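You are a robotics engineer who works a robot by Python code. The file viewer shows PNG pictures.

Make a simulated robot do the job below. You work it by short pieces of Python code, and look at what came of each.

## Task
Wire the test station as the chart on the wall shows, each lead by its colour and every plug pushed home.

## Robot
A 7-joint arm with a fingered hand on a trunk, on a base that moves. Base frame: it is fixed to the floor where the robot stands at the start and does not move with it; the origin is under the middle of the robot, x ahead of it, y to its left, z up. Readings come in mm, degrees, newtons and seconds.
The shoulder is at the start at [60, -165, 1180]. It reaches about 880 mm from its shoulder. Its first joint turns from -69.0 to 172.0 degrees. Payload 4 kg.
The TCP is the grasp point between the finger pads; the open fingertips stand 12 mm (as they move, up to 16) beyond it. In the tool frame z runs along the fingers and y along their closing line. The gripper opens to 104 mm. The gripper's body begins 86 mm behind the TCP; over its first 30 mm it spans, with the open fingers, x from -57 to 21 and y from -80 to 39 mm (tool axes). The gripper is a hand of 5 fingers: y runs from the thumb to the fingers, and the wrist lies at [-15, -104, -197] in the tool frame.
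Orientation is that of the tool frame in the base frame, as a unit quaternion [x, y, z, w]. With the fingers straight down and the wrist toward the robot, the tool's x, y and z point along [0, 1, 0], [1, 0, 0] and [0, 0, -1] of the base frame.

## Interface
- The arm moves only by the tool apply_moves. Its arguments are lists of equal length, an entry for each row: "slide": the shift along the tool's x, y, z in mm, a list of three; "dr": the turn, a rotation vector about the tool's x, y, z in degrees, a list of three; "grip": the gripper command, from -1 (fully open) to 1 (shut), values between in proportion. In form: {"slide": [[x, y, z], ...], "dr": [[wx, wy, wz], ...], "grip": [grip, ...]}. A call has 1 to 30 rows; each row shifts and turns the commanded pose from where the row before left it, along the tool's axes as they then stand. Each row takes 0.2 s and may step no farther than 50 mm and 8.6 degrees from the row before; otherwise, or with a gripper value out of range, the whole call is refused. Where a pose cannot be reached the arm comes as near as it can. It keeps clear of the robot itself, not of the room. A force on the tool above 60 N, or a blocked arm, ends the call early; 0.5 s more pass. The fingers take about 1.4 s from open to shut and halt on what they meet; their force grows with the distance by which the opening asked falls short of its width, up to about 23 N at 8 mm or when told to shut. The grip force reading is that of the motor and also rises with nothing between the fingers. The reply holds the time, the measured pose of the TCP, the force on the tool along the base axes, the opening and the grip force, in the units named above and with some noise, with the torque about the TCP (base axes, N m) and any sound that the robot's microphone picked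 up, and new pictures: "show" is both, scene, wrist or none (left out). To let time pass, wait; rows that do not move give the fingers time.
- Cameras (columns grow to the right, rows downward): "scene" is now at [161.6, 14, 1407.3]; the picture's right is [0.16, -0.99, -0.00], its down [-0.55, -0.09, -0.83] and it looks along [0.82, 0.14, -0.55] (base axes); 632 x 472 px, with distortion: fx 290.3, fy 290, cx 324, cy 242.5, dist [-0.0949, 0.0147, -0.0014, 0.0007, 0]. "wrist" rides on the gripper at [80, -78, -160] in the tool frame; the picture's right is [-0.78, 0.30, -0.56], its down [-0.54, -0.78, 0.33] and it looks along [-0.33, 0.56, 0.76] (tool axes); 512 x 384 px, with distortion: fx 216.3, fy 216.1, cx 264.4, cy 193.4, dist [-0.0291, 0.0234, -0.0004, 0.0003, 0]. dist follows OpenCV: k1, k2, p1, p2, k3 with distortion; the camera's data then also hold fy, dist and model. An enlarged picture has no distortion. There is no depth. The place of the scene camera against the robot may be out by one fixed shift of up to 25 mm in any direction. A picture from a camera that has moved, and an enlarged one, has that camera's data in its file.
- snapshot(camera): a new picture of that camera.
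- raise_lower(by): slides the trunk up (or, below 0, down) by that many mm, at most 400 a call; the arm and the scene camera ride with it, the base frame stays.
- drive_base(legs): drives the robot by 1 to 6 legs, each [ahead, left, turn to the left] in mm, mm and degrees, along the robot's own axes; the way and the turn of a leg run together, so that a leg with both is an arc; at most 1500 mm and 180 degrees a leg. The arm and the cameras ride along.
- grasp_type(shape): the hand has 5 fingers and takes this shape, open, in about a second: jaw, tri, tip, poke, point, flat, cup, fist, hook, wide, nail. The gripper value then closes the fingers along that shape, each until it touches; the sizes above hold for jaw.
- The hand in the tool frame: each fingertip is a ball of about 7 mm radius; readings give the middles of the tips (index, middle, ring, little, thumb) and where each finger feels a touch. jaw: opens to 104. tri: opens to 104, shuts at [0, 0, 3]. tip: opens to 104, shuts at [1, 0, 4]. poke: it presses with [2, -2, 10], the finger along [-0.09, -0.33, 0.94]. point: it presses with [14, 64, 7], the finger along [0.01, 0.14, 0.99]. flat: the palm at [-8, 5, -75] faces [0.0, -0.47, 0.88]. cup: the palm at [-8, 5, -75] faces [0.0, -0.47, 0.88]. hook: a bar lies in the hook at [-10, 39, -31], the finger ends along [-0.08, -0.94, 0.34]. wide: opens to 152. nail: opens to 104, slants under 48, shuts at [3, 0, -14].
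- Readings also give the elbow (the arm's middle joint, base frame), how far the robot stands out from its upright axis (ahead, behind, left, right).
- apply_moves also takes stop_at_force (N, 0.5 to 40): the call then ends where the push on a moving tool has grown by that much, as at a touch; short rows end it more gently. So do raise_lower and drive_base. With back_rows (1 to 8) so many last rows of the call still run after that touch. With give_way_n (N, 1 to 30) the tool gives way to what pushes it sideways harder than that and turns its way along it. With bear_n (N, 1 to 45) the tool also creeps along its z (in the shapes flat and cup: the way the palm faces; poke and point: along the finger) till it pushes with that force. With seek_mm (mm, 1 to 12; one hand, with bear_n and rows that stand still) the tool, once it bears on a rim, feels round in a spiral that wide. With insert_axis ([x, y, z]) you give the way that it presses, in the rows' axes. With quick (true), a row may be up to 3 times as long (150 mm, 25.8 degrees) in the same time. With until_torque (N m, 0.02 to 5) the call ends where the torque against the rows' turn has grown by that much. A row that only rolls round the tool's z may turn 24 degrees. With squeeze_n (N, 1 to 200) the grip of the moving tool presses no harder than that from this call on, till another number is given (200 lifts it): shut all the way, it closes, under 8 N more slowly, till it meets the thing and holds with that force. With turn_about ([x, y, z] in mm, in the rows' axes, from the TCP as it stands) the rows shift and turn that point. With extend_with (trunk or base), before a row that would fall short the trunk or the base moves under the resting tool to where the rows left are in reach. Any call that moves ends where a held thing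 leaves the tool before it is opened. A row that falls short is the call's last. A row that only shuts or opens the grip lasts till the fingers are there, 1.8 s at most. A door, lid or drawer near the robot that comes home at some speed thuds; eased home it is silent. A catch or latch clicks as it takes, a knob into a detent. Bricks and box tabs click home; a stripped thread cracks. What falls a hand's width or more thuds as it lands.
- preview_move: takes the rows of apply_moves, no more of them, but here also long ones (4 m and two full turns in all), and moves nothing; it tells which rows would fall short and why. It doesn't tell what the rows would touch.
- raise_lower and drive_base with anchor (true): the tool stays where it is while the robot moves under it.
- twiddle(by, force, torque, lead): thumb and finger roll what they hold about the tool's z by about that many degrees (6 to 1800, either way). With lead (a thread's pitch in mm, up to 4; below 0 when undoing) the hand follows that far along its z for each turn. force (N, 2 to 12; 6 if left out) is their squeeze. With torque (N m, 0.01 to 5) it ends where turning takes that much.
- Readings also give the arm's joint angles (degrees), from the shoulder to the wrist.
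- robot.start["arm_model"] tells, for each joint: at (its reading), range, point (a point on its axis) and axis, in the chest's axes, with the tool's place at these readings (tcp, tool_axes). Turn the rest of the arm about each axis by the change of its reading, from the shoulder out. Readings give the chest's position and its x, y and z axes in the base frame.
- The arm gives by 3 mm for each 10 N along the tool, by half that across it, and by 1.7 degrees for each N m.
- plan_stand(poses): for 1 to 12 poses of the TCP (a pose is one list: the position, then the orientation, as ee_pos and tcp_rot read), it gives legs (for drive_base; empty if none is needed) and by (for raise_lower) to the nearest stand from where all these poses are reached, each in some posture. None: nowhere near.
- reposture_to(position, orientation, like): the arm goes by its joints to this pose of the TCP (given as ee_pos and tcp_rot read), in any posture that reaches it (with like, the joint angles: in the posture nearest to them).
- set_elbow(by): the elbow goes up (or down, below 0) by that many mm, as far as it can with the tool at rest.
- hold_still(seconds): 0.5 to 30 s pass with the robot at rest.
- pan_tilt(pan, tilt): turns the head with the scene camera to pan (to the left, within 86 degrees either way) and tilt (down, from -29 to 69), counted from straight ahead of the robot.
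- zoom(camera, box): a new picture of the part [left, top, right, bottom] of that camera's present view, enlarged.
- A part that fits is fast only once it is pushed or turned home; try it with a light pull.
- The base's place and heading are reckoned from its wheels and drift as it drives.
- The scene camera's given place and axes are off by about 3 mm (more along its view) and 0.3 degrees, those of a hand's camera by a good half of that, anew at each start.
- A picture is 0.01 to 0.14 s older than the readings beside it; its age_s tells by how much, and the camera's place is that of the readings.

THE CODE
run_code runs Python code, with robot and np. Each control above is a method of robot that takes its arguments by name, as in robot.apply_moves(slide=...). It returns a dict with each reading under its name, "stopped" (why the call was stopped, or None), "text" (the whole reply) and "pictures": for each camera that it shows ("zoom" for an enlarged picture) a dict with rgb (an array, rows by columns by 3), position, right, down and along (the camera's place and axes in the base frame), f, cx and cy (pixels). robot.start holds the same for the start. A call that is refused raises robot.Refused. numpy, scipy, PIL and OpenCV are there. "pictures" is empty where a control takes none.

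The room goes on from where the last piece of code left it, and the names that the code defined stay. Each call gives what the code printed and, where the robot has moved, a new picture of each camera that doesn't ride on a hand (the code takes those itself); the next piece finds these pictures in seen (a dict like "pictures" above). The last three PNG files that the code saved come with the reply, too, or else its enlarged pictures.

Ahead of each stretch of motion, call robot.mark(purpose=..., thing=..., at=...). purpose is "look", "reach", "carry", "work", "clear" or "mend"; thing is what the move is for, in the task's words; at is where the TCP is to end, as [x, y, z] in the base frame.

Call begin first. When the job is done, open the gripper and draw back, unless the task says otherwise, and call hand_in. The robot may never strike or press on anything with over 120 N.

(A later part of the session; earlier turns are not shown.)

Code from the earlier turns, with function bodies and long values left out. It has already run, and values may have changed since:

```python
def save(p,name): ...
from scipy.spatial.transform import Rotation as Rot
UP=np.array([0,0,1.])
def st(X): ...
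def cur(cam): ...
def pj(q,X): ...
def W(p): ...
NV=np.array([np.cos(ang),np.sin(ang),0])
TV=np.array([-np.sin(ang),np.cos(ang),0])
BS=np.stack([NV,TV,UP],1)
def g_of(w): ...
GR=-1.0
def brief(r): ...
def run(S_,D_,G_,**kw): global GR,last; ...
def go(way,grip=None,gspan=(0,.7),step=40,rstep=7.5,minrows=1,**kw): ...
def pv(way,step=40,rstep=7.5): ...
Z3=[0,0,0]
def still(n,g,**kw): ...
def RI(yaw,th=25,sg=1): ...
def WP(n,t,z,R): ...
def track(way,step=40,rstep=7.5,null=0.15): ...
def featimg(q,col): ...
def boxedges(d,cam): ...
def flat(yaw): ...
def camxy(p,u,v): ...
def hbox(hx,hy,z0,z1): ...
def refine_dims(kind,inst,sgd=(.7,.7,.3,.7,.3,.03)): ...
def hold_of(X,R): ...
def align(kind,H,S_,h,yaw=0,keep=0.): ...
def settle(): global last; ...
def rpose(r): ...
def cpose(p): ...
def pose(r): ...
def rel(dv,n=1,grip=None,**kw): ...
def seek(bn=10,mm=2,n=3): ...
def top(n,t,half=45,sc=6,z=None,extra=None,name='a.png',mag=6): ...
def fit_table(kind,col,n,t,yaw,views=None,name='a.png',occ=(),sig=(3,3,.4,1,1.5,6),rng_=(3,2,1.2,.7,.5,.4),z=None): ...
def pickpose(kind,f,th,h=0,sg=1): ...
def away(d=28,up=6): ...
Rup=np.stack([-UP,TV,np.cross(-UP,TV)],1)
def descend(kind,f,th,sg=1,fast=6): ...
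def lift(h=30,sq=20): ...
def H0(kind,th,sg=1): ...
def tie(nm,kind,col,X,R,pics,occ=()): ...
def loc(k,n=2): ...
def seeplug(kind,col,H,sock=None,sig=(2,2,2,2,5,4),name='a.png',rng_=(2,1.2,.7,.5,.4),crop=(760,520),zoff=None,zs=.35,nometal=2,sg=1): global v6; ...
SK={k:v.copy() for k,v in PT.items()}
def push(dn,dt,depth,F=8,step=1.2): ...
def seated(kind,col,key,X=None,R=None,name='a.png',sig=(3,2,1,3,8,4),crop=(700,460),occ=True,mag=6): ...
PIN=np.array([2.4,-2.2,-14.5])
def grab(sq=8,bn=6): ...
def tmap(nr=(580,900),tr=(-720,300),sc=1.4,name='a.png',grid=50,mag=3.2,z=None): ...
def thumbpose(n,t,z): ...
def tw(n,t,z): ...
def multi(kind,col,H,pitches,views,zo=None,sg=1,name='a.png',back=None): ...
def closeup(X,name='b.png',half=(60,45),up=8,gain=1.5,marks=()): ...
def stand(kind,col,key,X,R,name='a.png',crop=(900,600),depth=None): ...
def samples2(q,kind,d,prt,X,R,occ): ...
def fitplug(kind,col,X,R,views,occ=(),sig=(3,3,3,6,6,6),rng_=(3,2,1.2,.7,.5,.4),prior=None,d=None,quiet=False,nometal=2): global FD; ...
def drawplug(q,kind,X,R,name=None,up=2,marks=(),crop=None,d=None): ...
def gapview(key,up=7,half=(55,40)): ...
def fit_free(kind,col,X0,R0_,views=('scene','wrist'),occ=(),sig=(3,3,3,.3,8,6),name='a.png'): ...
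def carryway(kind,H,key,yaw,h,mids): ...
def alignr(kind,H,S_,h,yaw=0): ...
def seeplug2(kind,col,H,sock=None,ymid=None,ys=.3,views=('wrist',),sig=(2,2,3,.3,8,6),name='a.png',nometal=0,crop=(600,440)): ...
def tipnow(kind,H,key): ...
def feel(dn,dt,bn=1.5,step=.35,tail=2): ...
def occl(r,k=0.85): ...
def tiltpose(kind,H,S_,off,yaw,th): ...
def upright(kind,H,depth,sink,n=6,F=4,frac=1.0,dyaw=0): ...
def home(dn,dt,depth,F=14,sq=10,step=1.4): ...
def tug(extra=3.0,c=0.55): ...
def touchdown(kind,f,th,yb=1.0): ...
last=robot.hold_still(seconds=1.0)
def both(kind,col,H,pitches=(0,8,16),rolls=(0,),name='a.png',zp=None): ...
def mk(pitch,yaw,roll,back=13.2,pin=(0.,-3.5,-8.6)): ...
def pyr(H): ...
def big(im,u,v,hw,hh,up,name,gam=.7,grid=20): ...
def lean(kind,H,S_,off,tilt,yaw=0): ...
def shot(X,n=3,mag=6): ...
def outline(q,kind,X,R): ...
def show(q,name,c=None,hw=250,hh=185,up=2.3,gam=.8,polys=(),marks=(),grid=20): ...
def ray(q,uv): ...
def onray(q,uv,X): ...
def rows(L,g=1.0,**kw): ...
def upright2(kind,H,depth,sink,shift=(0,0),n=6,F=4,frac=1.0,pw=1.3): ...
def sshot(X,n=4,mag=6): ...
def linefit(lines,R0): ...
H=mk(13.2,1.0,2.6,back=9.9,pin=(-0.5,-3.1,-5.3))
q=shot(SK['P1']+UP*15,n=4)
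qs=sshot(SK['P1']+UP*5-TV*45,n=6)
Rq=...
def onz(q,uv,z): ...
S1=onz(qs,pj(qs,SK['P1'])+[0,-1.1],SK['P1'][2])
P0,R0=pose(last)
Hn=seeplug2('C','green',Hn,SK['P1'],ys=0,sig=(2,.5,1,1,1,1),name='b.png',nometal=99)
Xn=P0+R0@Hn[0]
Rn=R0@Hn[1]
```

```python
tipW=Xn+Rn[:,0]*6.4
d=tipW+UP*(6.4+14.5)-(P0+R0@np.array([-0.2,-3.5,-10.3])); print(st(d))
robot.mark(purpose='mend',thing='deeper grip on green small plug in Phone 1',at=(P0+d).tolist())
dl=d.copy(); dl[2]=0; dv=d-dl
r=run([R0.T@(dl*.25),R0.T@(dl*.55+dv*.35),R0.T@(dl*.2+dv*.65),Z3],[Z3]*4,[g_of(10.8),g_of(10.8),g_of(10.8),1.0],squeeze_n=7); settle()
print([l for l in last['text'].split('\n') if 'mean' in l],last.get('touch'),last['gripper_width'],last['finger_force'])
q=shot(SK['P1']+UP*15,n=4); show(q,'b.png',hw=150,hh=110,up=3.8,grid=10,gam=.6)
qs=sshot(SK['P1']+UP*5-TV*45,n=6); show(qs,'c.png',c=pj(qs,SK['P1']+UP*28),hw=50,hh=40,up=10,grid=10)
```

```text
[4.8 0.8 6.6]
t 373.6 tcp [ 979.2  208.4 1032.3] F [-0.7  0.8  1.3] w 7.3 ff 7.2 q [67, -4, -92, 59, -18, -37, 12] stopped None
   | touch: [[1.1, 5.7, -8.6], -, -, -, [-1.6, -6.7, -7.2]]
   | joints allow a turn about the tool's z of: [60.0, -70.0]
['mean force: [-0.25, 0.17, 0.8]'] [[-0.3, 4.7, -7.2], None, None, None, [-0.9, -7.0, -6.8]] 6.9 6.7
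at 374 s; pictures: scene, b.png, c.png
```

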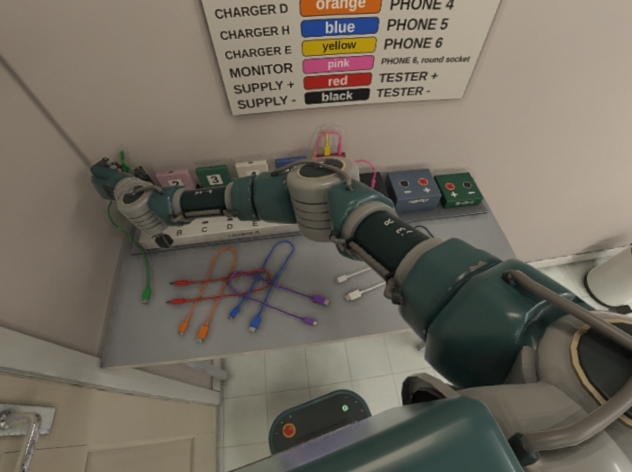

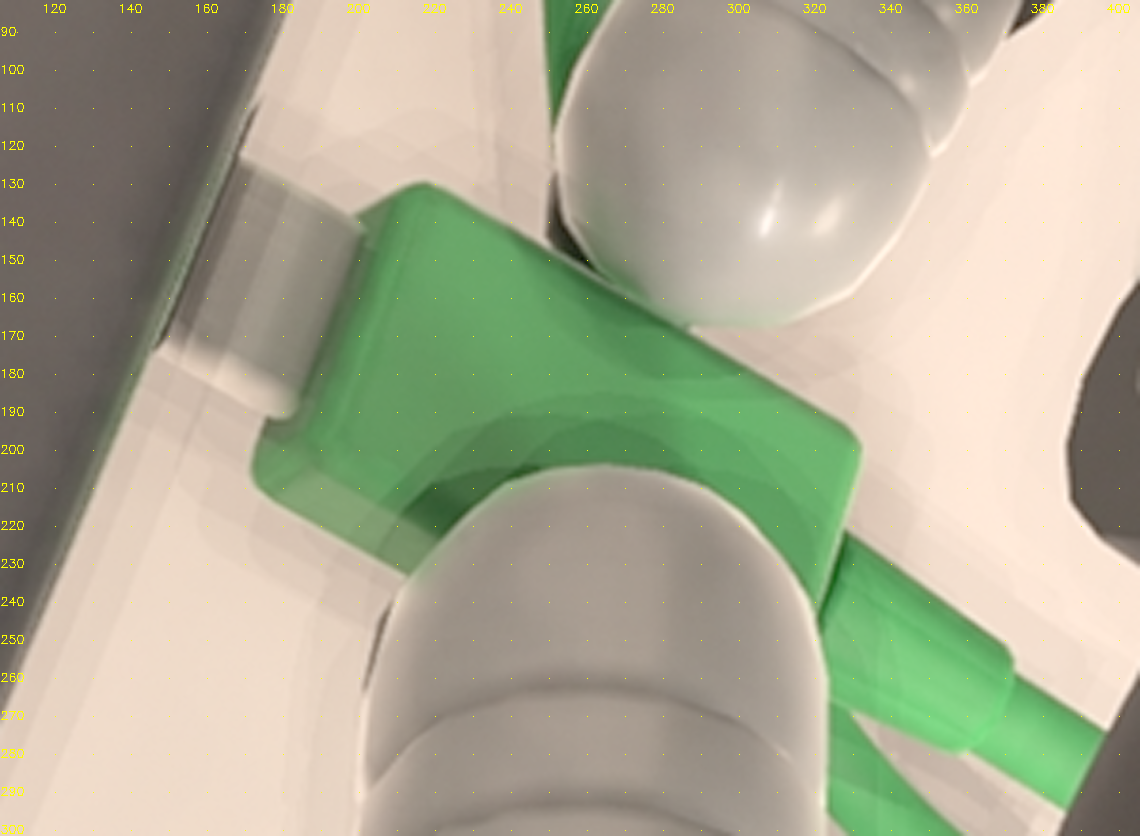

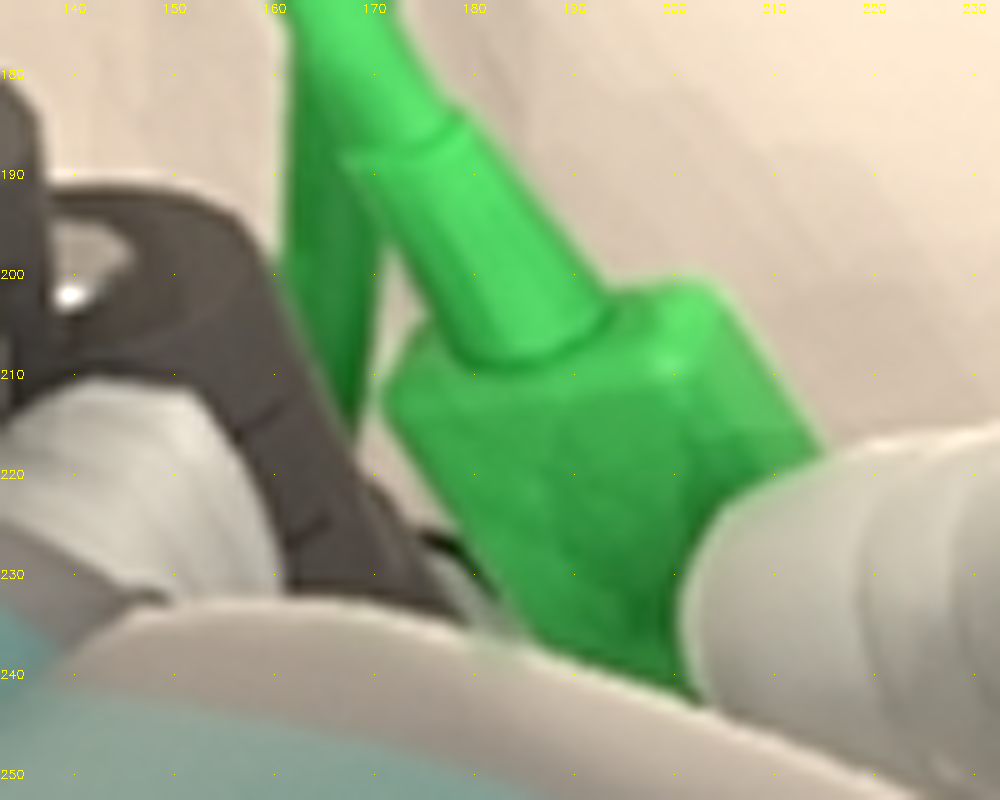

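```python
Rq=linefit([(qs,(175,215),(198,212.5),1,2),(qs,(171.5,215),(186,237),0,1.5),(qs,(205,202.5),(214.5,218),0,2),(qs,(171,210.5),(175,204.5),2,6),
 (q,(222,131),(328,193),0,.4),(q,(331.5,203),(321,239),1,1),(q,(202,143),(184,188),1,1.2),(q,(175,212),(212,233),0,1)],Rup)
P0,R0=pose(last); print(pyr((None,R0.T@Rq)))
S1=onz(qs,pj(qs,SK['P1'])+[0,-1.1],SK['P1'][2])
Xr=onz(qs,(186.5,205.5),SK['P1'][2]-28.1*Rq[2,0]-1.0); print('rear-slot',st(Xr-S1),'tip-slot',st(Xr+Rq[:,0]*28.1-S1))
H=seeplug2('C','green',(np.array([12.5,-3.6,-6]),R0.T@Rq),SK['P1'],ys=0,sig=(2,.5,1,1,1,1),name='b.png',nometal=99)
save(cur('wrist'),'a.png')
```

```text
axis n,t [-8.5 -0.1] yaw 0.6 res [-0.2 -0.4 -0.7 -0.4 -0.4 -0.4  0.7  0.2] sd [1.4 1.6 2.4]
[4.7 1.  1.9]
rear-slot [ 5.2  0.6 26.8] tip-slot [ 1.   0.5 -1. ]
fit d [ 0.7  0.4  0.5  0.4  0.3 -0.2] n 67 med 0.38 px
in tool [13.2 -3.2 -5.4] at pinch [-0.6 -3.3 -6.5] axis [57.1  0.8  4.4] tip in tool [19.6 -3.1 -4.9] | tip [ 969.9  204.6 1014.4] axis n,t deg [-8.9 -0.3] ('tip-socket', array([ 0.6, -0.1, -1. ]))
at 374 s; pictures: b.png, a.png
```

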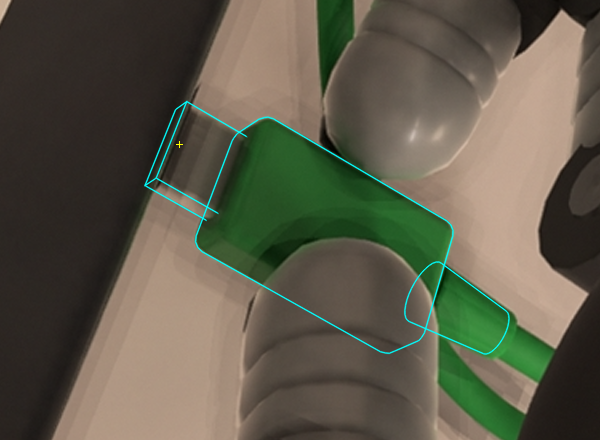

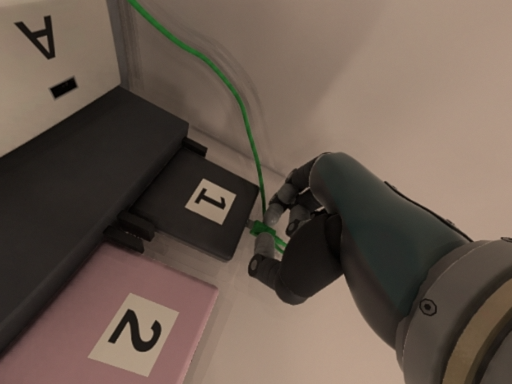

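```python
robot.mark(purpose='work',thing='green small plug into Phone 1',at=(P0-UP*4-NV*3).tolist())
r=rows([(-1.5,0,-.2),(-1.5,0,-.4),(0,0,-1.0),(0,0,-1.0),(0,0,-1.0),(0,0,-1.0),(0,0,-1.0)],stop_at_force=4.0,squeeze_n=8); settle()
print([l for l in last['text'].split('\n') if 'mean' in l],last.get('touch'),last['gripper_width'],last['finger_force'])
q=shot(SK['P1']+UP*15,n=4); show(q,'b.png',hw=150,hh=110,up=3.8,grid=10,gam=.6)
qs=sshot(SK['P1']+UP*5-TV*45,n=6); show(qs,'c.png',c=pj(qs,SK['P1']+UP*28),hw=50,hh=40,up=10,grid=10)
```

```text
t 376.0 tcp [ 976.   208.4 1027.5] F [-0.1  0.8  2.2] w 7.1 ff 7.6 q [66, -4, -92, 59, -18, -37, 13] stopped None
   | touch: [[-1.2, 4.8, -8.0], -, -, -, [-2.7, -8.1, -6.9]]
   | joints allow a turn about the tool's z of: [60.0, -70.0]
['mean force: [-0.16, 0.01, 1.72]'] [[-0.6, 5.1, -8.7], None, None, None, [-0.8, -7.7, -8.1]] 7.1 7.9
at 377 s; pictures: scene, b.png, c.png
```

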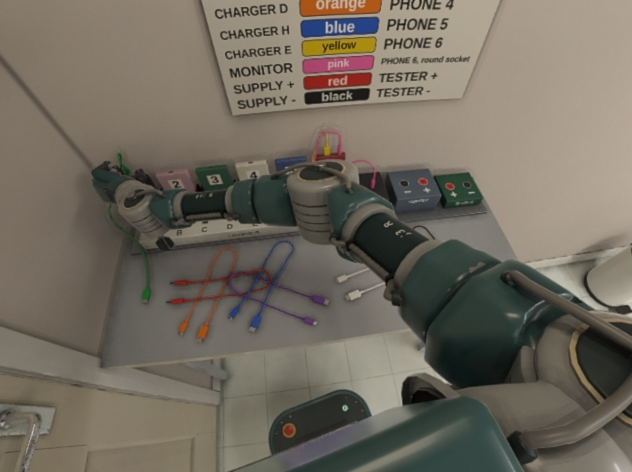

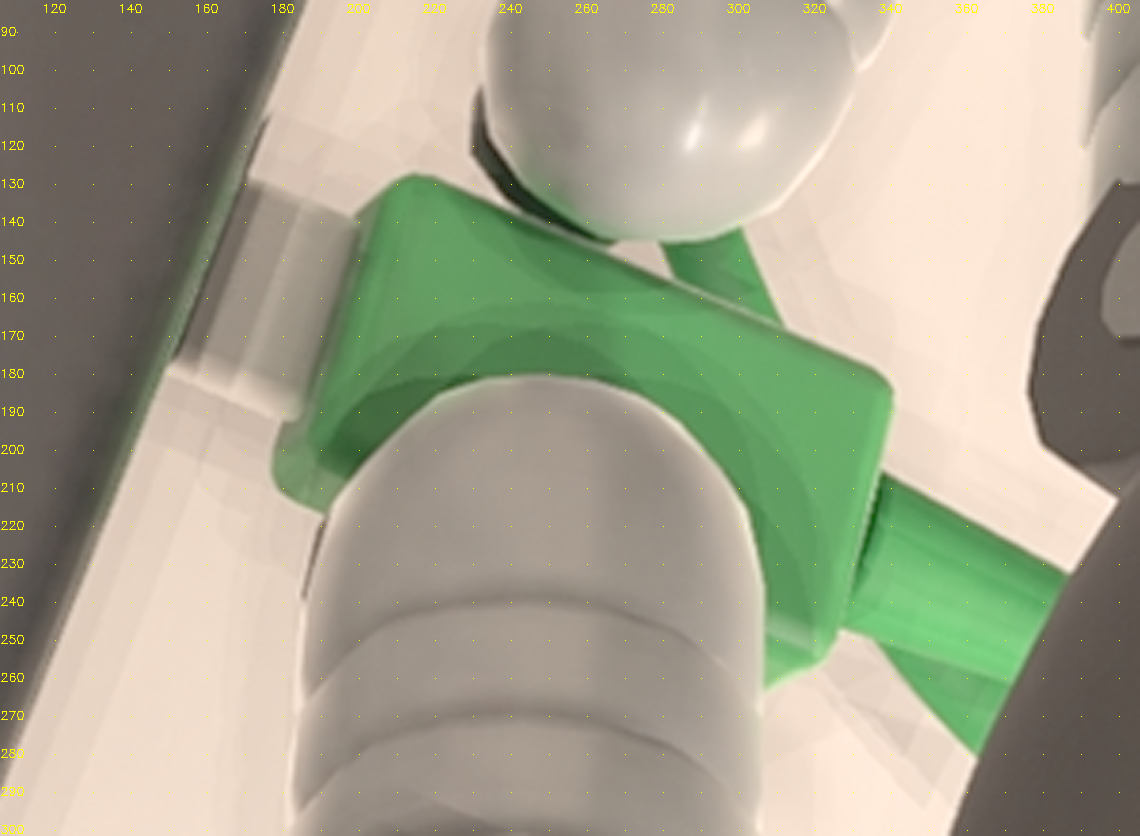

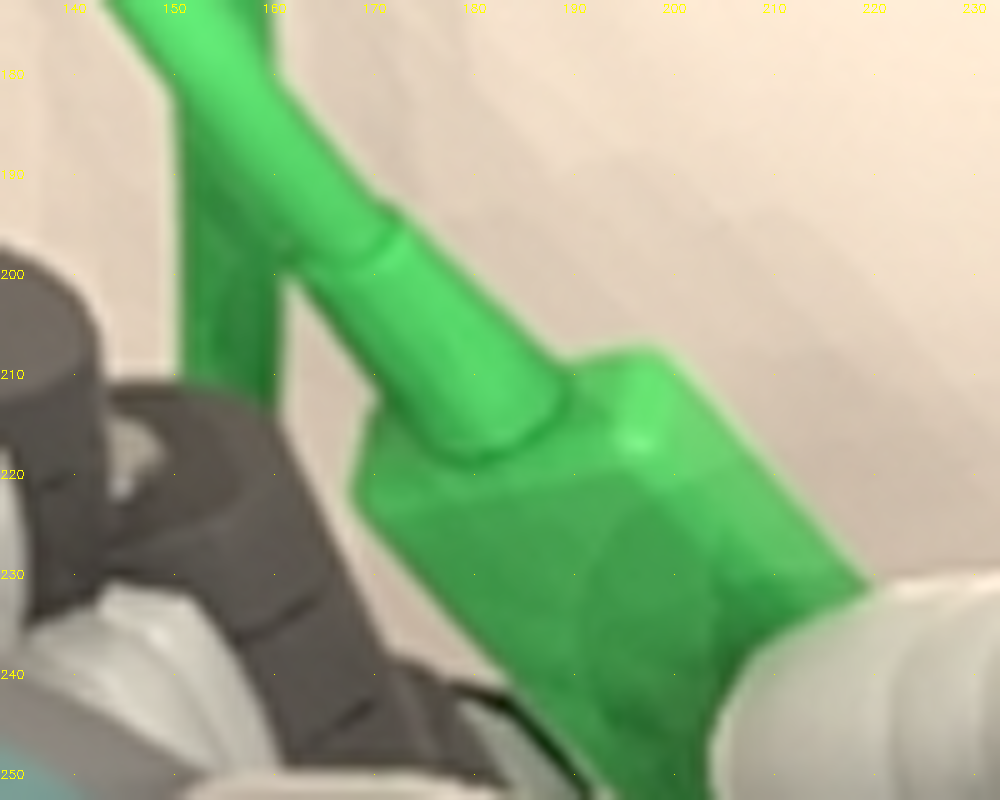

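```python
Rq=linefit([(qs,(171,224.5),(195,220.3),1,2),(qs,(169,225),(192,251),0,1.5),(qs,(200,209),(219,231),0,1.5),(qs,(167.8,220),(170.5,213),2,6),
 (q,(220,128),(335,178.5),0,.4),(q,(340,190),(325,250),1,.8),(q,(201,141),(186,189),1,1.2)],Rup)
P0,R0=pose(last)
H=seeplug2('C','green',(np.array([9.2,-3.4,-5]),R0.T@Rq),SK['P1'],ys=0,sig=(2,.5,1,1,1,1),name='b.png',nometal=99)
X,R=P0+R0@H[0],R0@H[1]; tipW=X+R[:,0]*6.4
NK=np.array([2.4,-2.7,-13.0])
d=tipW+UP*(6.4+28)+NV*2.5-(P0+R0@NK); print(st(d))
robot.mark(purpose='reach',thing='neck of green small plug in Phone 1',at=(P0+d).tolist())
dl=d.copy(); dl[2]=0; dv=d-dl
r=run([Z3,R0.T@(dl*.3+dv*.45),R0.T@(dl*.7+dv*.55)],[Z3]*3,[g_of(16)]*3); settle()
q=shot(SK['P1']+UP*15,n=4); show(q,'b.png',hw=150,hh=110,up=3.8,grid=10,gam=.6)
qs=sshot(SK['P1']+UP*5-TV*45,n=6); show(qs,'c.png',c=pj(qs,SK['P1']+UP*28),hw=50,hh=40,up=10,grid=10)
```

```text
axis n,t [-0.7 -3. ] yaw 3.4 res [ 0.  -0.1  0.2 -0.5 -0.   0.3 -0.2] sd [1.4 1.6 2.3]
fit d [-1.  -0.2  1.2 -0.1 -0.2 -0.2] n 65 med 0.42 px
in tool [ 7.9 -3.6 -4. ] at pinch [-0.7 -3.2 -6. ] axis [55.9 -2.4 12.5] tip in tool [14.2 -3.9 -2.6] | tip [ 970.2  204.  1014.3] axis n,t deg [-0.5 -3.2] ('tip-socket', array([ 0.9, -0.8, -1.2]))
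[ 9.9 -1.  20.6]
t 378.4 tcp [ 986.6  205.9 1047.8] F [-0.4  0.7  0.2] w 16.3 ff 0.0 q [68, -4, -91, 60, -15, -37, 10] stopped None
   | joints allow a turn about the tool's z of: [70.0, -70.0]
at 379 s; pictures: scene, b.png, c.png
```

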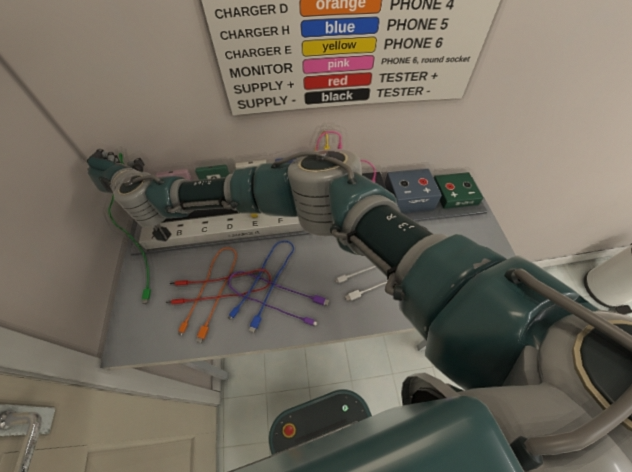

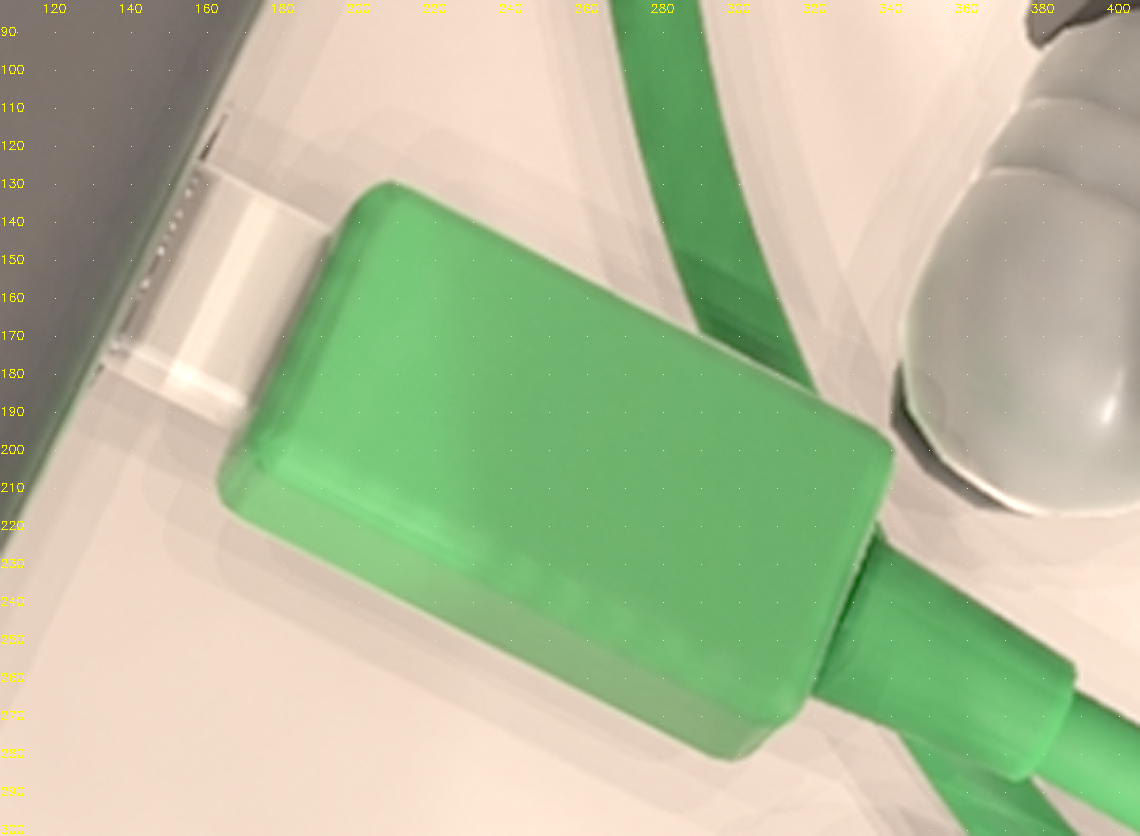

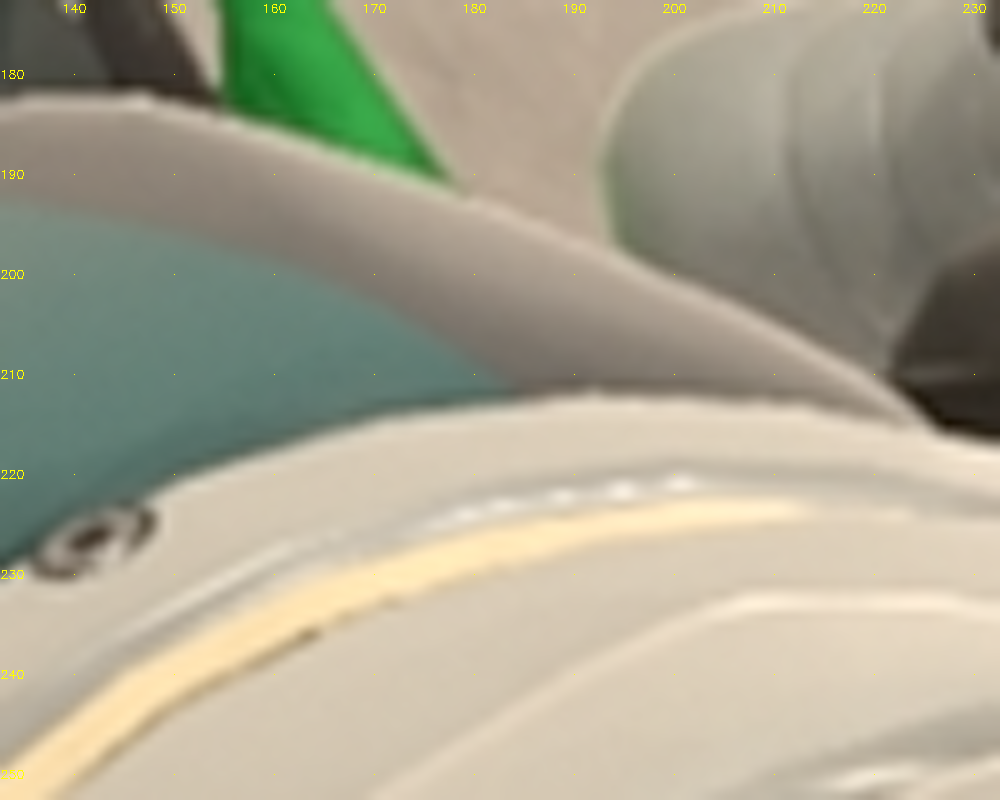

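```python
X,R=stand('C','green','P1',X+NV*.7,Rot.from_rotvec(TV*np.radians(6)).as_matrix()@R)
print(-(BS.T@R)[0,1]*57.3)
Rq=linefit([(q,(213,130),(335,192),0,.3),(q,(168,217),(292,280),0,.3),(q,(339.5,206),(318,263),1,.6),(q,(193,143),(171,188),1,1.0),(q,(303,280),(315,270.5),2,6)],Rup)
```

```text
fit d [ 0.8 -0.9 -0.7  0.8 -6.1  3.7] n 92 med 0.34 px
P1 front-socket [ 0.9 -1.4  4.6] axis n,t deg [-0.6  0.8] | neck-socket [ 1.2 -1.8 32.6] neck-pin [-1.1 -0.4 -0.6] in tool [ 0.8 -0.3 -0.9]
2.7562106975445375
axis n,t [1.1 1.7] yaw -1.2 res [-0.8  0.8 -0.2  0.1  0.7] sd [1.4 1.3 5.6]
at 379 s; pictures: a.png
```

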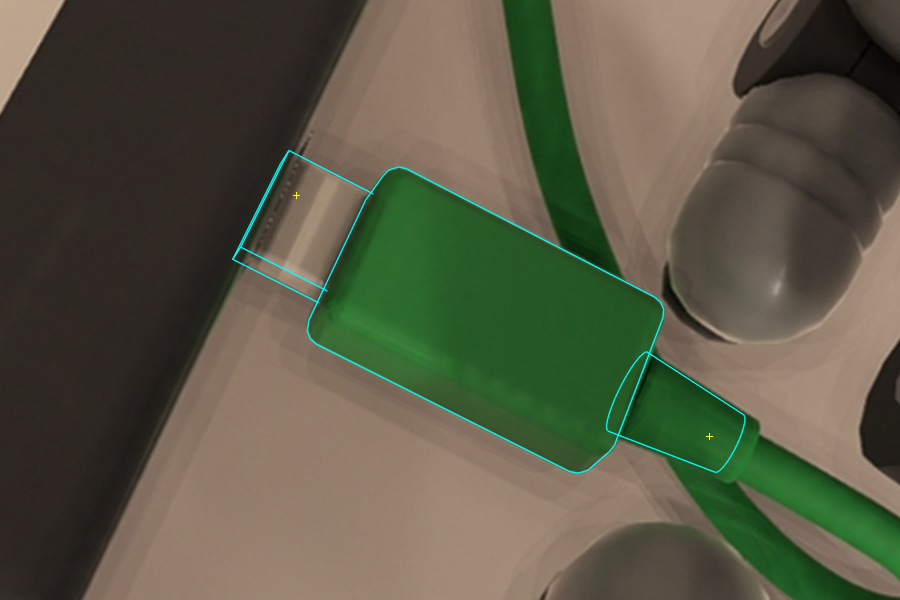

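```python
r=run([[0.8,0.2,-2.5],Z3],[Z3]*2,[g_of(13),1.0],squeeze_n=4); settle()
def fstate(): print([l for l in last['text'].split('\n') if 'mean' in l or 'heard' in l],'touch',[t for t in (last.get('touch') or []) if t],'tips',last['fingertips'][0],last['fingertips'][4],'w',last['gripper_width'],'ff',last['finger_force'])
fstate()
X,R=stand('C','green','P1',X,R)
```

```text
t 380.6 tcp [ 982.8  207.  1048.3] F [-0.1  0.7  2.1] w 1.1 ff 3.6 q [68, -4, -91, 60, -15, -37, 10] stopped None
   | touch: [[8.0, 2.9, -10.9], -, -, -, [2.9, -5.3, -13.9]]
   | joints allow a turn about the tool's z of: [70.0, -70.0]
['mean force: [-0.27, 0.73, 2.12]'] touch [[7.0, 3.6, -12.0], [2.8, -4.2, -13.0]] tips [4.0, 6.3, -13.1] [3.2, -11.4, -15.2] w 0.5 ff 3.8
fit d [-0.3  0.2 -0.1  0.5  0.3  1. ] n 64 med 0.22 px
P1 front-socket [ 0.7 -1.3  4.9] axis n,t deg [-1.   1.8] | neck-socket [ 1.2 -2.2 32.9] neck-pin [ 2.2 -1.3 -0.8] in tool [ 0.3 -1.3  2.3]
at 381 s; pictures: scene, a.png
```

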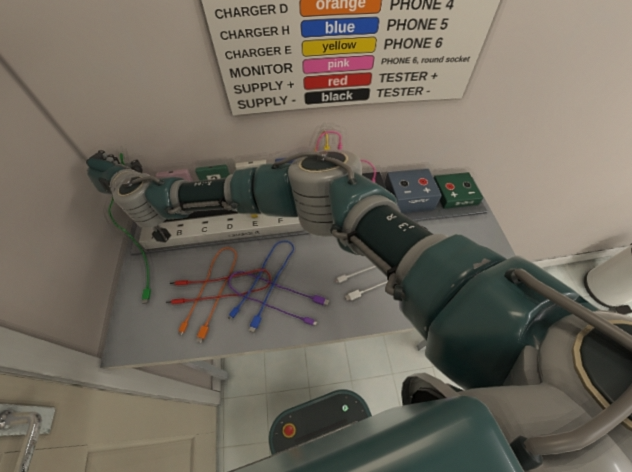

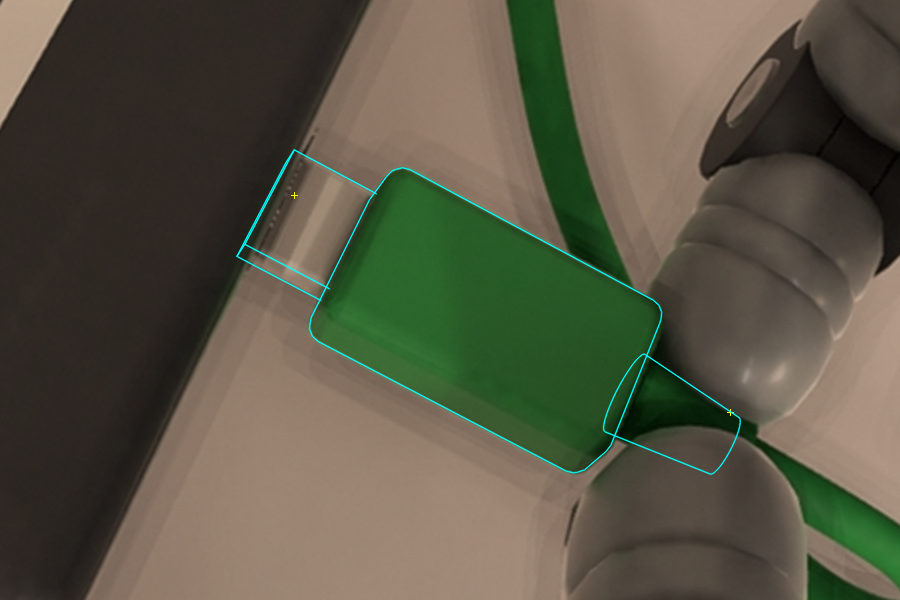

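```python
P,_R=pose(last)
robot.mark(purpose='work',thing='press green small plug home in Phone 1',at=(P-UP*6).tolist())
r=home(0.4,0.8,14,F=12,sq=7); settle(); fstate()
X,R=stand('C','green','P1',X-UP*3,R)
```

```text
t 383.4 tcp [ 982.7  209.4 1041.9] F [-0.4  2.3 13.1] w 0.2 ff 7.1 q [67, -4, -91, 58, -17, -36, 11] stopped None
   | touch: [[6.3, 5.1, -11.2], -, -, -, [2.6, -4.0, -13.9]]
   | joints allow a turn about the tool's z of: [60.0, -70.0]
   | heard: snap
['mean force: [-0.62, 2.01, 13.16]'] touch [[6.4, 4.3, -12.1], [1.8, -2.9, -14.4]] tips [4.0, 6.3, -13.1] [0.9, -9.3, -15.8] w 0.2 ff 6.8
fit d [ 1.8  1.2 -0.6  1.6  1.  -3.8] n 62 med 0.29 px
P1 front-socket [ 0.  -0.   0.2] axis n,t deg [-1.9 -2.1] | neck-socket [ 1.   1.  28.1] neck-pin [ 2.  -0.7  0.8] in tool [-1.3 -0.8  1.8]
at 384 s; pictures: scene, a.png
```

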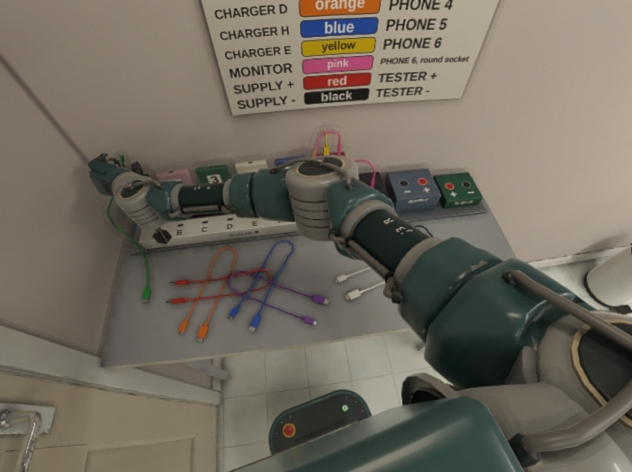

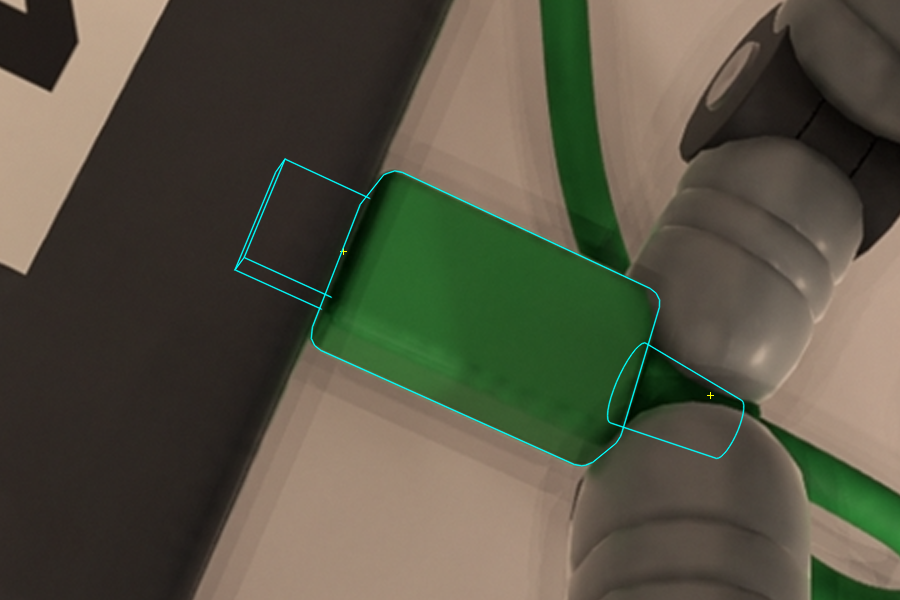

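```python
P,_R=pose(last)
robot.mark(purpose='work',thing='light pull on green plug in Phone 1',at=(P+UP*3).tolist())
r=rows([(0,0,2.6)]*3+[(0,0,1.2)]*3); settle(); fstate()
X,R=stand('C','green','P1',X,R)
f=fit_table('A','green',722,218,172,name='b.png')
```

```text
t 386.2 tcp [ 984.2  208.7 1047.6] F [-0.2  0.9 -0.4] w 0.3 ff 3.6 q [69, -4, -92, 60, -15, -37, 11] stopped None
   | touch: [[5.4, 1.1, -12.3], -, -, -, [3.7, -3.5, -12.8]]
   | joints allow a turn about the tool's z of: [70.0, -70.0]
['mean force: [-0.09, 0.78, -0.1]'] touch [[4.3, 1.9, -11.7], [4.0, -5.2, -13.2]] tips [3.8, 5.0, -13.0] [2.5, -10.5, -15.0] w 0.3 ff 3.2
fit d [-0.2 -0.1  0.1  2.8  1.4  2.8] n 80 med 0.35 px
P1 front-socket [ 0.1 -0.1  0.3] axis n,t deg [-3.2  0.7] | neck-socket [ 1.7 -0.5 28.3] neck-pin [ 1.2 -1.4 -4.8] in tool [ 4.5 -1.4  2.2]
fit d [-3.8  5.2 -0.1  0.3  0.4  8.3] n 37 med 0.30 px
green A [725.  212.3 855.1] yaw 180.3 pitch -0.4 roll 0.3
at 387 s; pictures: scene, a.png, b.png
```

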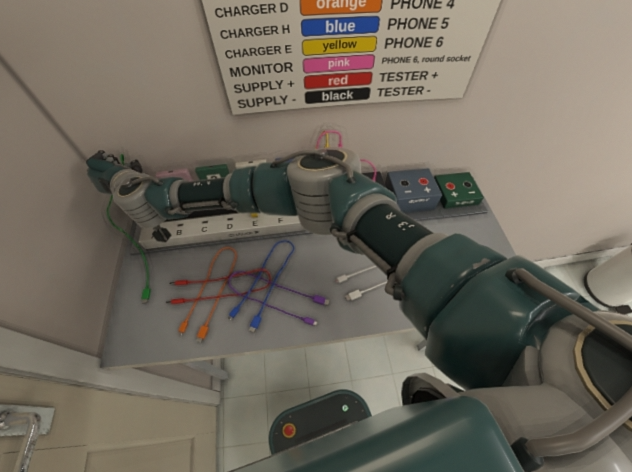

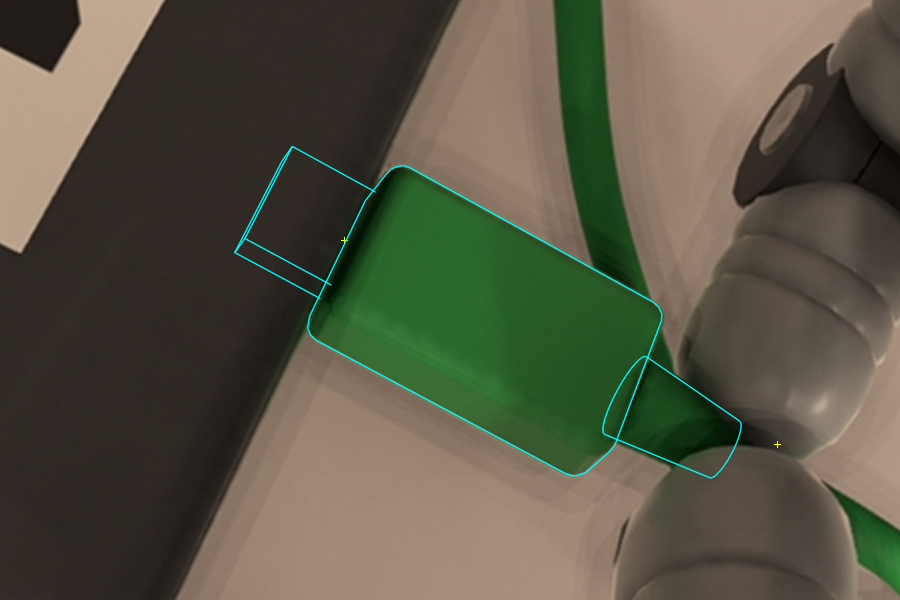

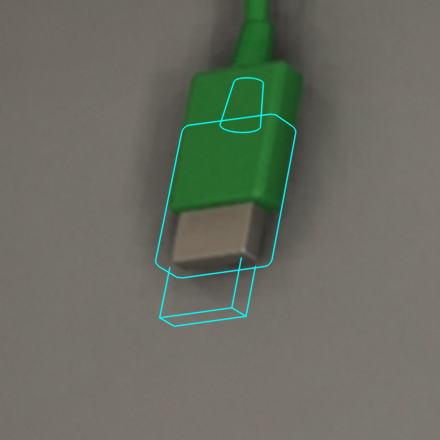

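```python
f=fit_table('A','green',739,211,180,name='b.png')
TH=25
w3=pickpose('A',f,TH,38)
way=[away(28,5),WP(880,205,1030,RI(2,45)),WP(790,208,960,RI(0,95)),w3]
track(way); pv(way)
```

```text
fit d [ 4.2 -1.3 -0.1  0.2  0.6  0.9] n 149 med 0.28 px
green A [734.8 212.3 855.1] yaw 180.9 pitch -0.6 roll 0.2
0 [ 984.  209. 1048.] [ 68.  -4. -90.  60. -15. -36.   9.] e0 0 wr [ 801.   96. 1108.] el [ 713. -206. 1169.]
3 [ 922.  207. 1043.] [ 67.  -1. -85.  73.   5. -47.  -3.] e0 0 wr [ 758.   96. 1148.] el [ 717. -221. 1166.]
6 [ 880.  208. 1015.] [ 68.  -2. -80.  72.  33. -50. -10.] e0 0 wr [ 771.  100. 1177.] el [ 717. -217. 1171.]
9 [834. 208. 983.] [ 66.  -4. -76.  66.  57. -54. -17.] e0 0 wr [ 796.  102. 1177.] el [ 712. -207. 1166.]
12 [786. 211. 940.] [ 62.  -8. -72.  53.  77. -58. -26.] e0 0 wr [ 827.  106. 1133.] el [ 694. -185. 1147.]
15 [747. 215. 882.] [ 59. -18. -67.  28.  92. -63. -42.] e0 0 wr [ 846.  112. 1055.] el [ 660. -136. 1137.]
15 rows: every row is in reach
fingertips at the last pose, as now bent (base frame): [[658.0, 419.0, 895.0], [688.0, 420.0, 927.0], [706.0, 423.0, 927.0], [718.0, 425.0, 927.0], [664.0, 405.0, 897.0]]
at 387 s; pictures: scene, b.png
```

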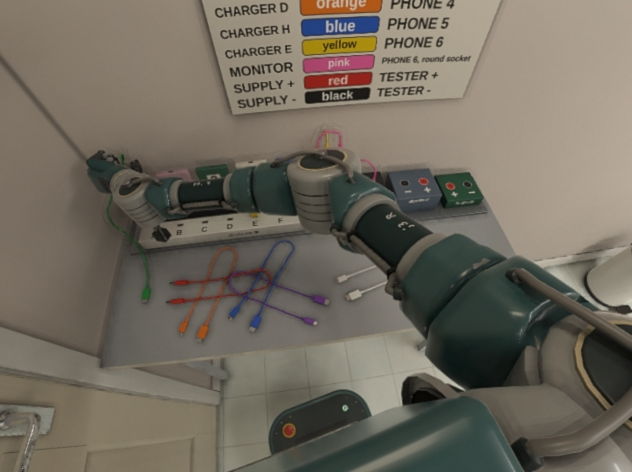

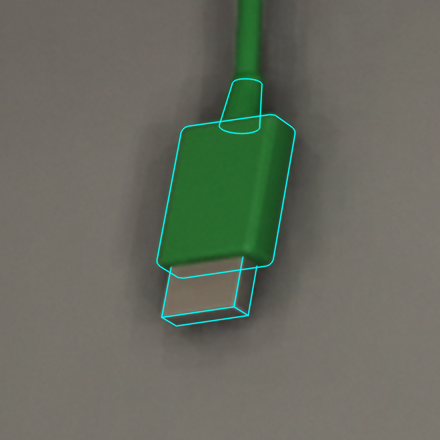

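```python
pv(way+[pickpose('A',f,TH,-4)]); track(way+[pickpose('A',f,TH,-4)])
```

```text
16 rows: would fall short: row 16 (row 16: joint 2 at its end (1 is at the shoulder); short by 14.0 mm and 0.0 degrees; the last pose is in reach with the trunk moved by -50.0 mm; with extend_with the robot looks for a place from which the rows are in reach)
fingertips at the last pose, as now bent (base frame): [[658.0, 419.0, 853.0], [688.0, 420.0, 885.0], [706.0, 423.0, 885.0], [718.0, 425.0, 885.0], [664.0, 406.0, 855.0]]
0 [ 984.  209. 1048.] [ 68.  -4. -90.  60. -15. -36.   9.] e0 0 wr [ 801.   96. 1108.] el [ 713. -206. 1169.]
3 [ 922.  207. 1043.] [ 67.  -1. -85.  73.   6. -47.  -3.] e0 0 wr [ 758.   96. 1148.] el [ 717. -221. 1166.]
6 [ 880.  208. 1015.] [ 68.  -2. -80.  72.  33. -50. -10.] e0 0 wr [ 771.  100. 1177.] el [ 717. -217. 1171.]
9 [834. 208. 983.] [ 66.  -4. -76.  66.  57. -54. -17.] e0 0 wr [ 796.  102. 1177.] el [ 712. -207. 1166.]
12 [785. 211. 940.] [ 62.  -8. -72.  53.  77. -58. -25.] e0 0 wr [ 826.  106. 1133.] el [ 694. -185. 1147.]
15 [747. 215. 861.] [ 59. -21. -71.  19.  99. -61. -49.] e1 0 wr [ 845.  111. 1034.] el [ 651. -119. 1144.]
16 [747. 215. 840.] [ 60. -21. -86.  17. 116. -58. -52.] e6 1 wr [ 840.  106. 1015.] el [ 650. -118. 1144.]
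at 387 s; pictures: scene
```

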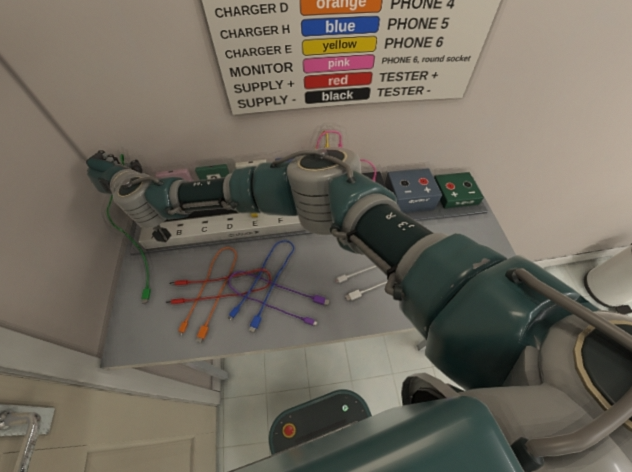

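```python
w3=pickpose('A',f,TH,38+70)
way=[away(28,5),WP(880,205,1045,RI(2,45)),WP(795,208,1005,RI(0,95)),w3]
robot.mark(purpose='clear',thing='green plug in Phone 1',at=way[0][0].tolist())
r=still(1,g_of(20))
robot.mark(purpose='reach',thing='big plug of the green lead',at=pickpose('A',f,TH,0)[0].tolist())
r=go(way,grip=g_of(25))
last=robot.raise_lower(by=-70); brief(last); settle()
f2=fit_table('A','green',*f,views=['wrist'],occ=occl(last))
pv([pickpose('A',f2,TH,-5)],step=10)
```

```text
t 388.6 tcp [ 984.3  208.5 1047. ] F [-0.6 -0.4  0.1] w 20.5 ff 0.0 q [69, -4, -92, 60, -15, -37, 11] stopped None
   | mean force: [-0.34, 0.15, -0.53]
   | joints allow a turn about the tool's z of: [60.0, -70.0]
t 392.1 tcp [747.1 215.6 950.4] F [ 0.8  0.3 -0.7] w 23.7 ff 0.0 q [68, -10, -81, 43, 106, -60, -30] stopped None
   | joints allow a turn about the tool's z of: [90.0, -10.0]
   rows 15 err [-0.2  0.9 -2.1] [0.2 0.3 0.1]
t 393.5 tcp [747.  214.2 882.7] F [ 0.2 -0.6  0.6] w 23.7 ff 0.0 q [68, -10, -82, 43, 106, -60, -30] stopped None
fit d [-1.3 -0.  -0.1 -0.9  0.2 -0.4] n 119 med 0.51 px
green A [736.1 212.3 855. ] yaw 180.5 pitch -0.2 roll -0.9
5 rows: every row is in reach
fingertips at the last pose, as now bent (base frame): [[657.0, 434.0, 852.0], [687.0, 419.0, 879.0], [705.0, 422.0, 878.0], [718.0, 424.0, 880.0], [669.0, 397.0, 853.0]]
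at 394 s; pictures: scene, a.png
```

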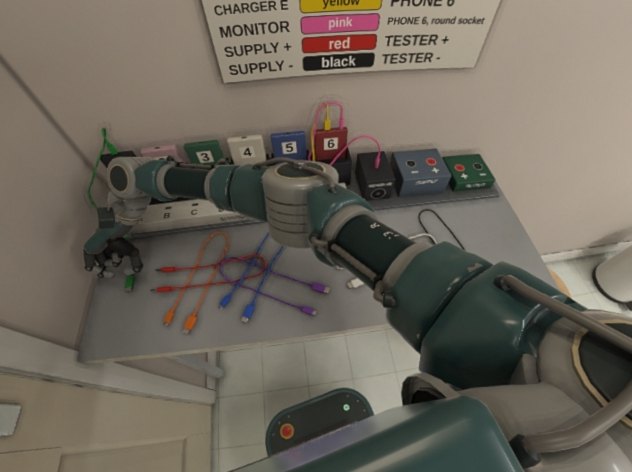

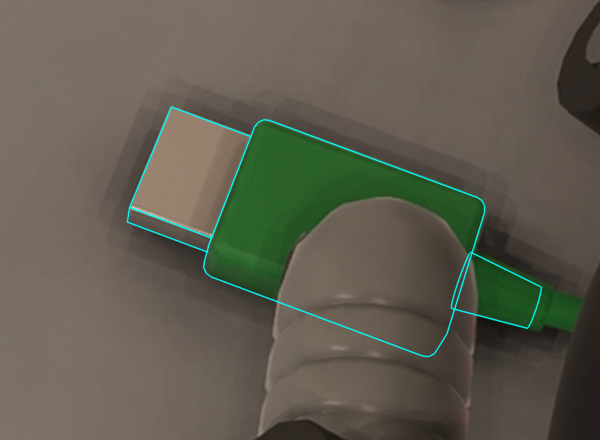

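```python
def pick(kind,col,f,th,sq=8,bn=4,yb=1.0,check=True):
    P,Rh=pose(last); w=pickpose(kind,f,th,6); w=(w[0]+w[1][:,1]*yb,w[1])
    go([w],step=14)
    r=rows([(0,0,-1.7)]*6,g=GR,stop_at_force=3)
    t=last.get('touch'); print('touch after descent',t,'pin z',st(pose(last)[0]+pose(last)[1]@PIN))
    if t and any(x is not None and (abs(x[1])>26 or x[2]<-25) for x in t): print('!! finger rests on something'); return False
    grab(sq,bn); settle(); fstate(); return True
ok=pick('A','green',f2,TH,sq=9,bn=5)
Hg=seeplug2('A','green',H0('A',TH),ys=0,sig=(2,2,1,2,3,4),name='b.png'); print(pyr(Hg))
```

```text
t 395.2 tcp [749.1 216.4 847.9] F [-0.2  0.2 -0.1] w 23.7 ff 0.0 q [65, -13, -81, 37, 105, -59, -35] stopped None
   | joints allow a turn about the tool's z of: [90.0, -10.0]
   rows 3 err [ 0.5  0.8 -2.6] [-0.2 -0.4  0.2]
t 396.9 tcp [748.6 216.2 843.9] F [0.4 1.7 1. ] w 25.4 ff 0.0 q [64, -14, -81, 36, 105, -59, -36] stopped stopped in row 6: the force on the tool changed by as much as was asked; the commanded pose now lies on the row's line, as far along as the tool got
   | touch: [-, -, -, -, [-1.6, -23.2, -6.3]]
   | joints allow a turn about the tool's z of: [90.0, -10.0]
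   | stopped in row 6: the force on the tool changed by as much as was asked; the commanded pose now lies on the row's line, as far along as the tool got
touch after descent [None, None, None, None, [-1.6, -23.2, -6.3]] pin z [752.5 214.1 858.1]
t 398.8 tcp [748.3 215.8 842.5] F [ 0.  -0.3  4.9] w 12.3 ff 9.2 q [64, -14, -81, 35, 105, -59, -36] stopped None
   | mean force: [-0.54, -0.62, 5.11]
   | touch: [[0.3, 8.5, -10.1], -, -, -, [2.2, -9.0, -12.3]]
   | joints allow a turn about the tool's z of: [90.0, -10.0]
[[2.8, 11.9, -14.0], [-7.7, -4.2, -55.3], [-24.2, -7.2, -62.5], [-36.2, -7.9, -67.8], [3.0, -15.6, -14.6]]
['mean force: [-0.81, -1.12, 5.19]'] touch [[-0.8, 9.3, -10.1], [1.4, -10.0, -11.8]] tips [2.8, 11.9, -14.0] [3.0, -15.6, -14.6] w 12.2 ff 9.1
fit d [ 0.9 -0.8 -1.3 -0.4 -0.6  0.2] n 128 med 0.54 px
in tool [17.2 -3.6 -5. ] at pinch [  0.3  -3.6 -13.1] axis [51.7  0.2 24.7] tip in tool [25.2 -3.5 -1.2] | tip [725.8 212.  854.2] axis n,t deg [-57.3  -0.6] 
[25.6  0.2 -0.4]
at 399 s; pictures: scene, b.png
```

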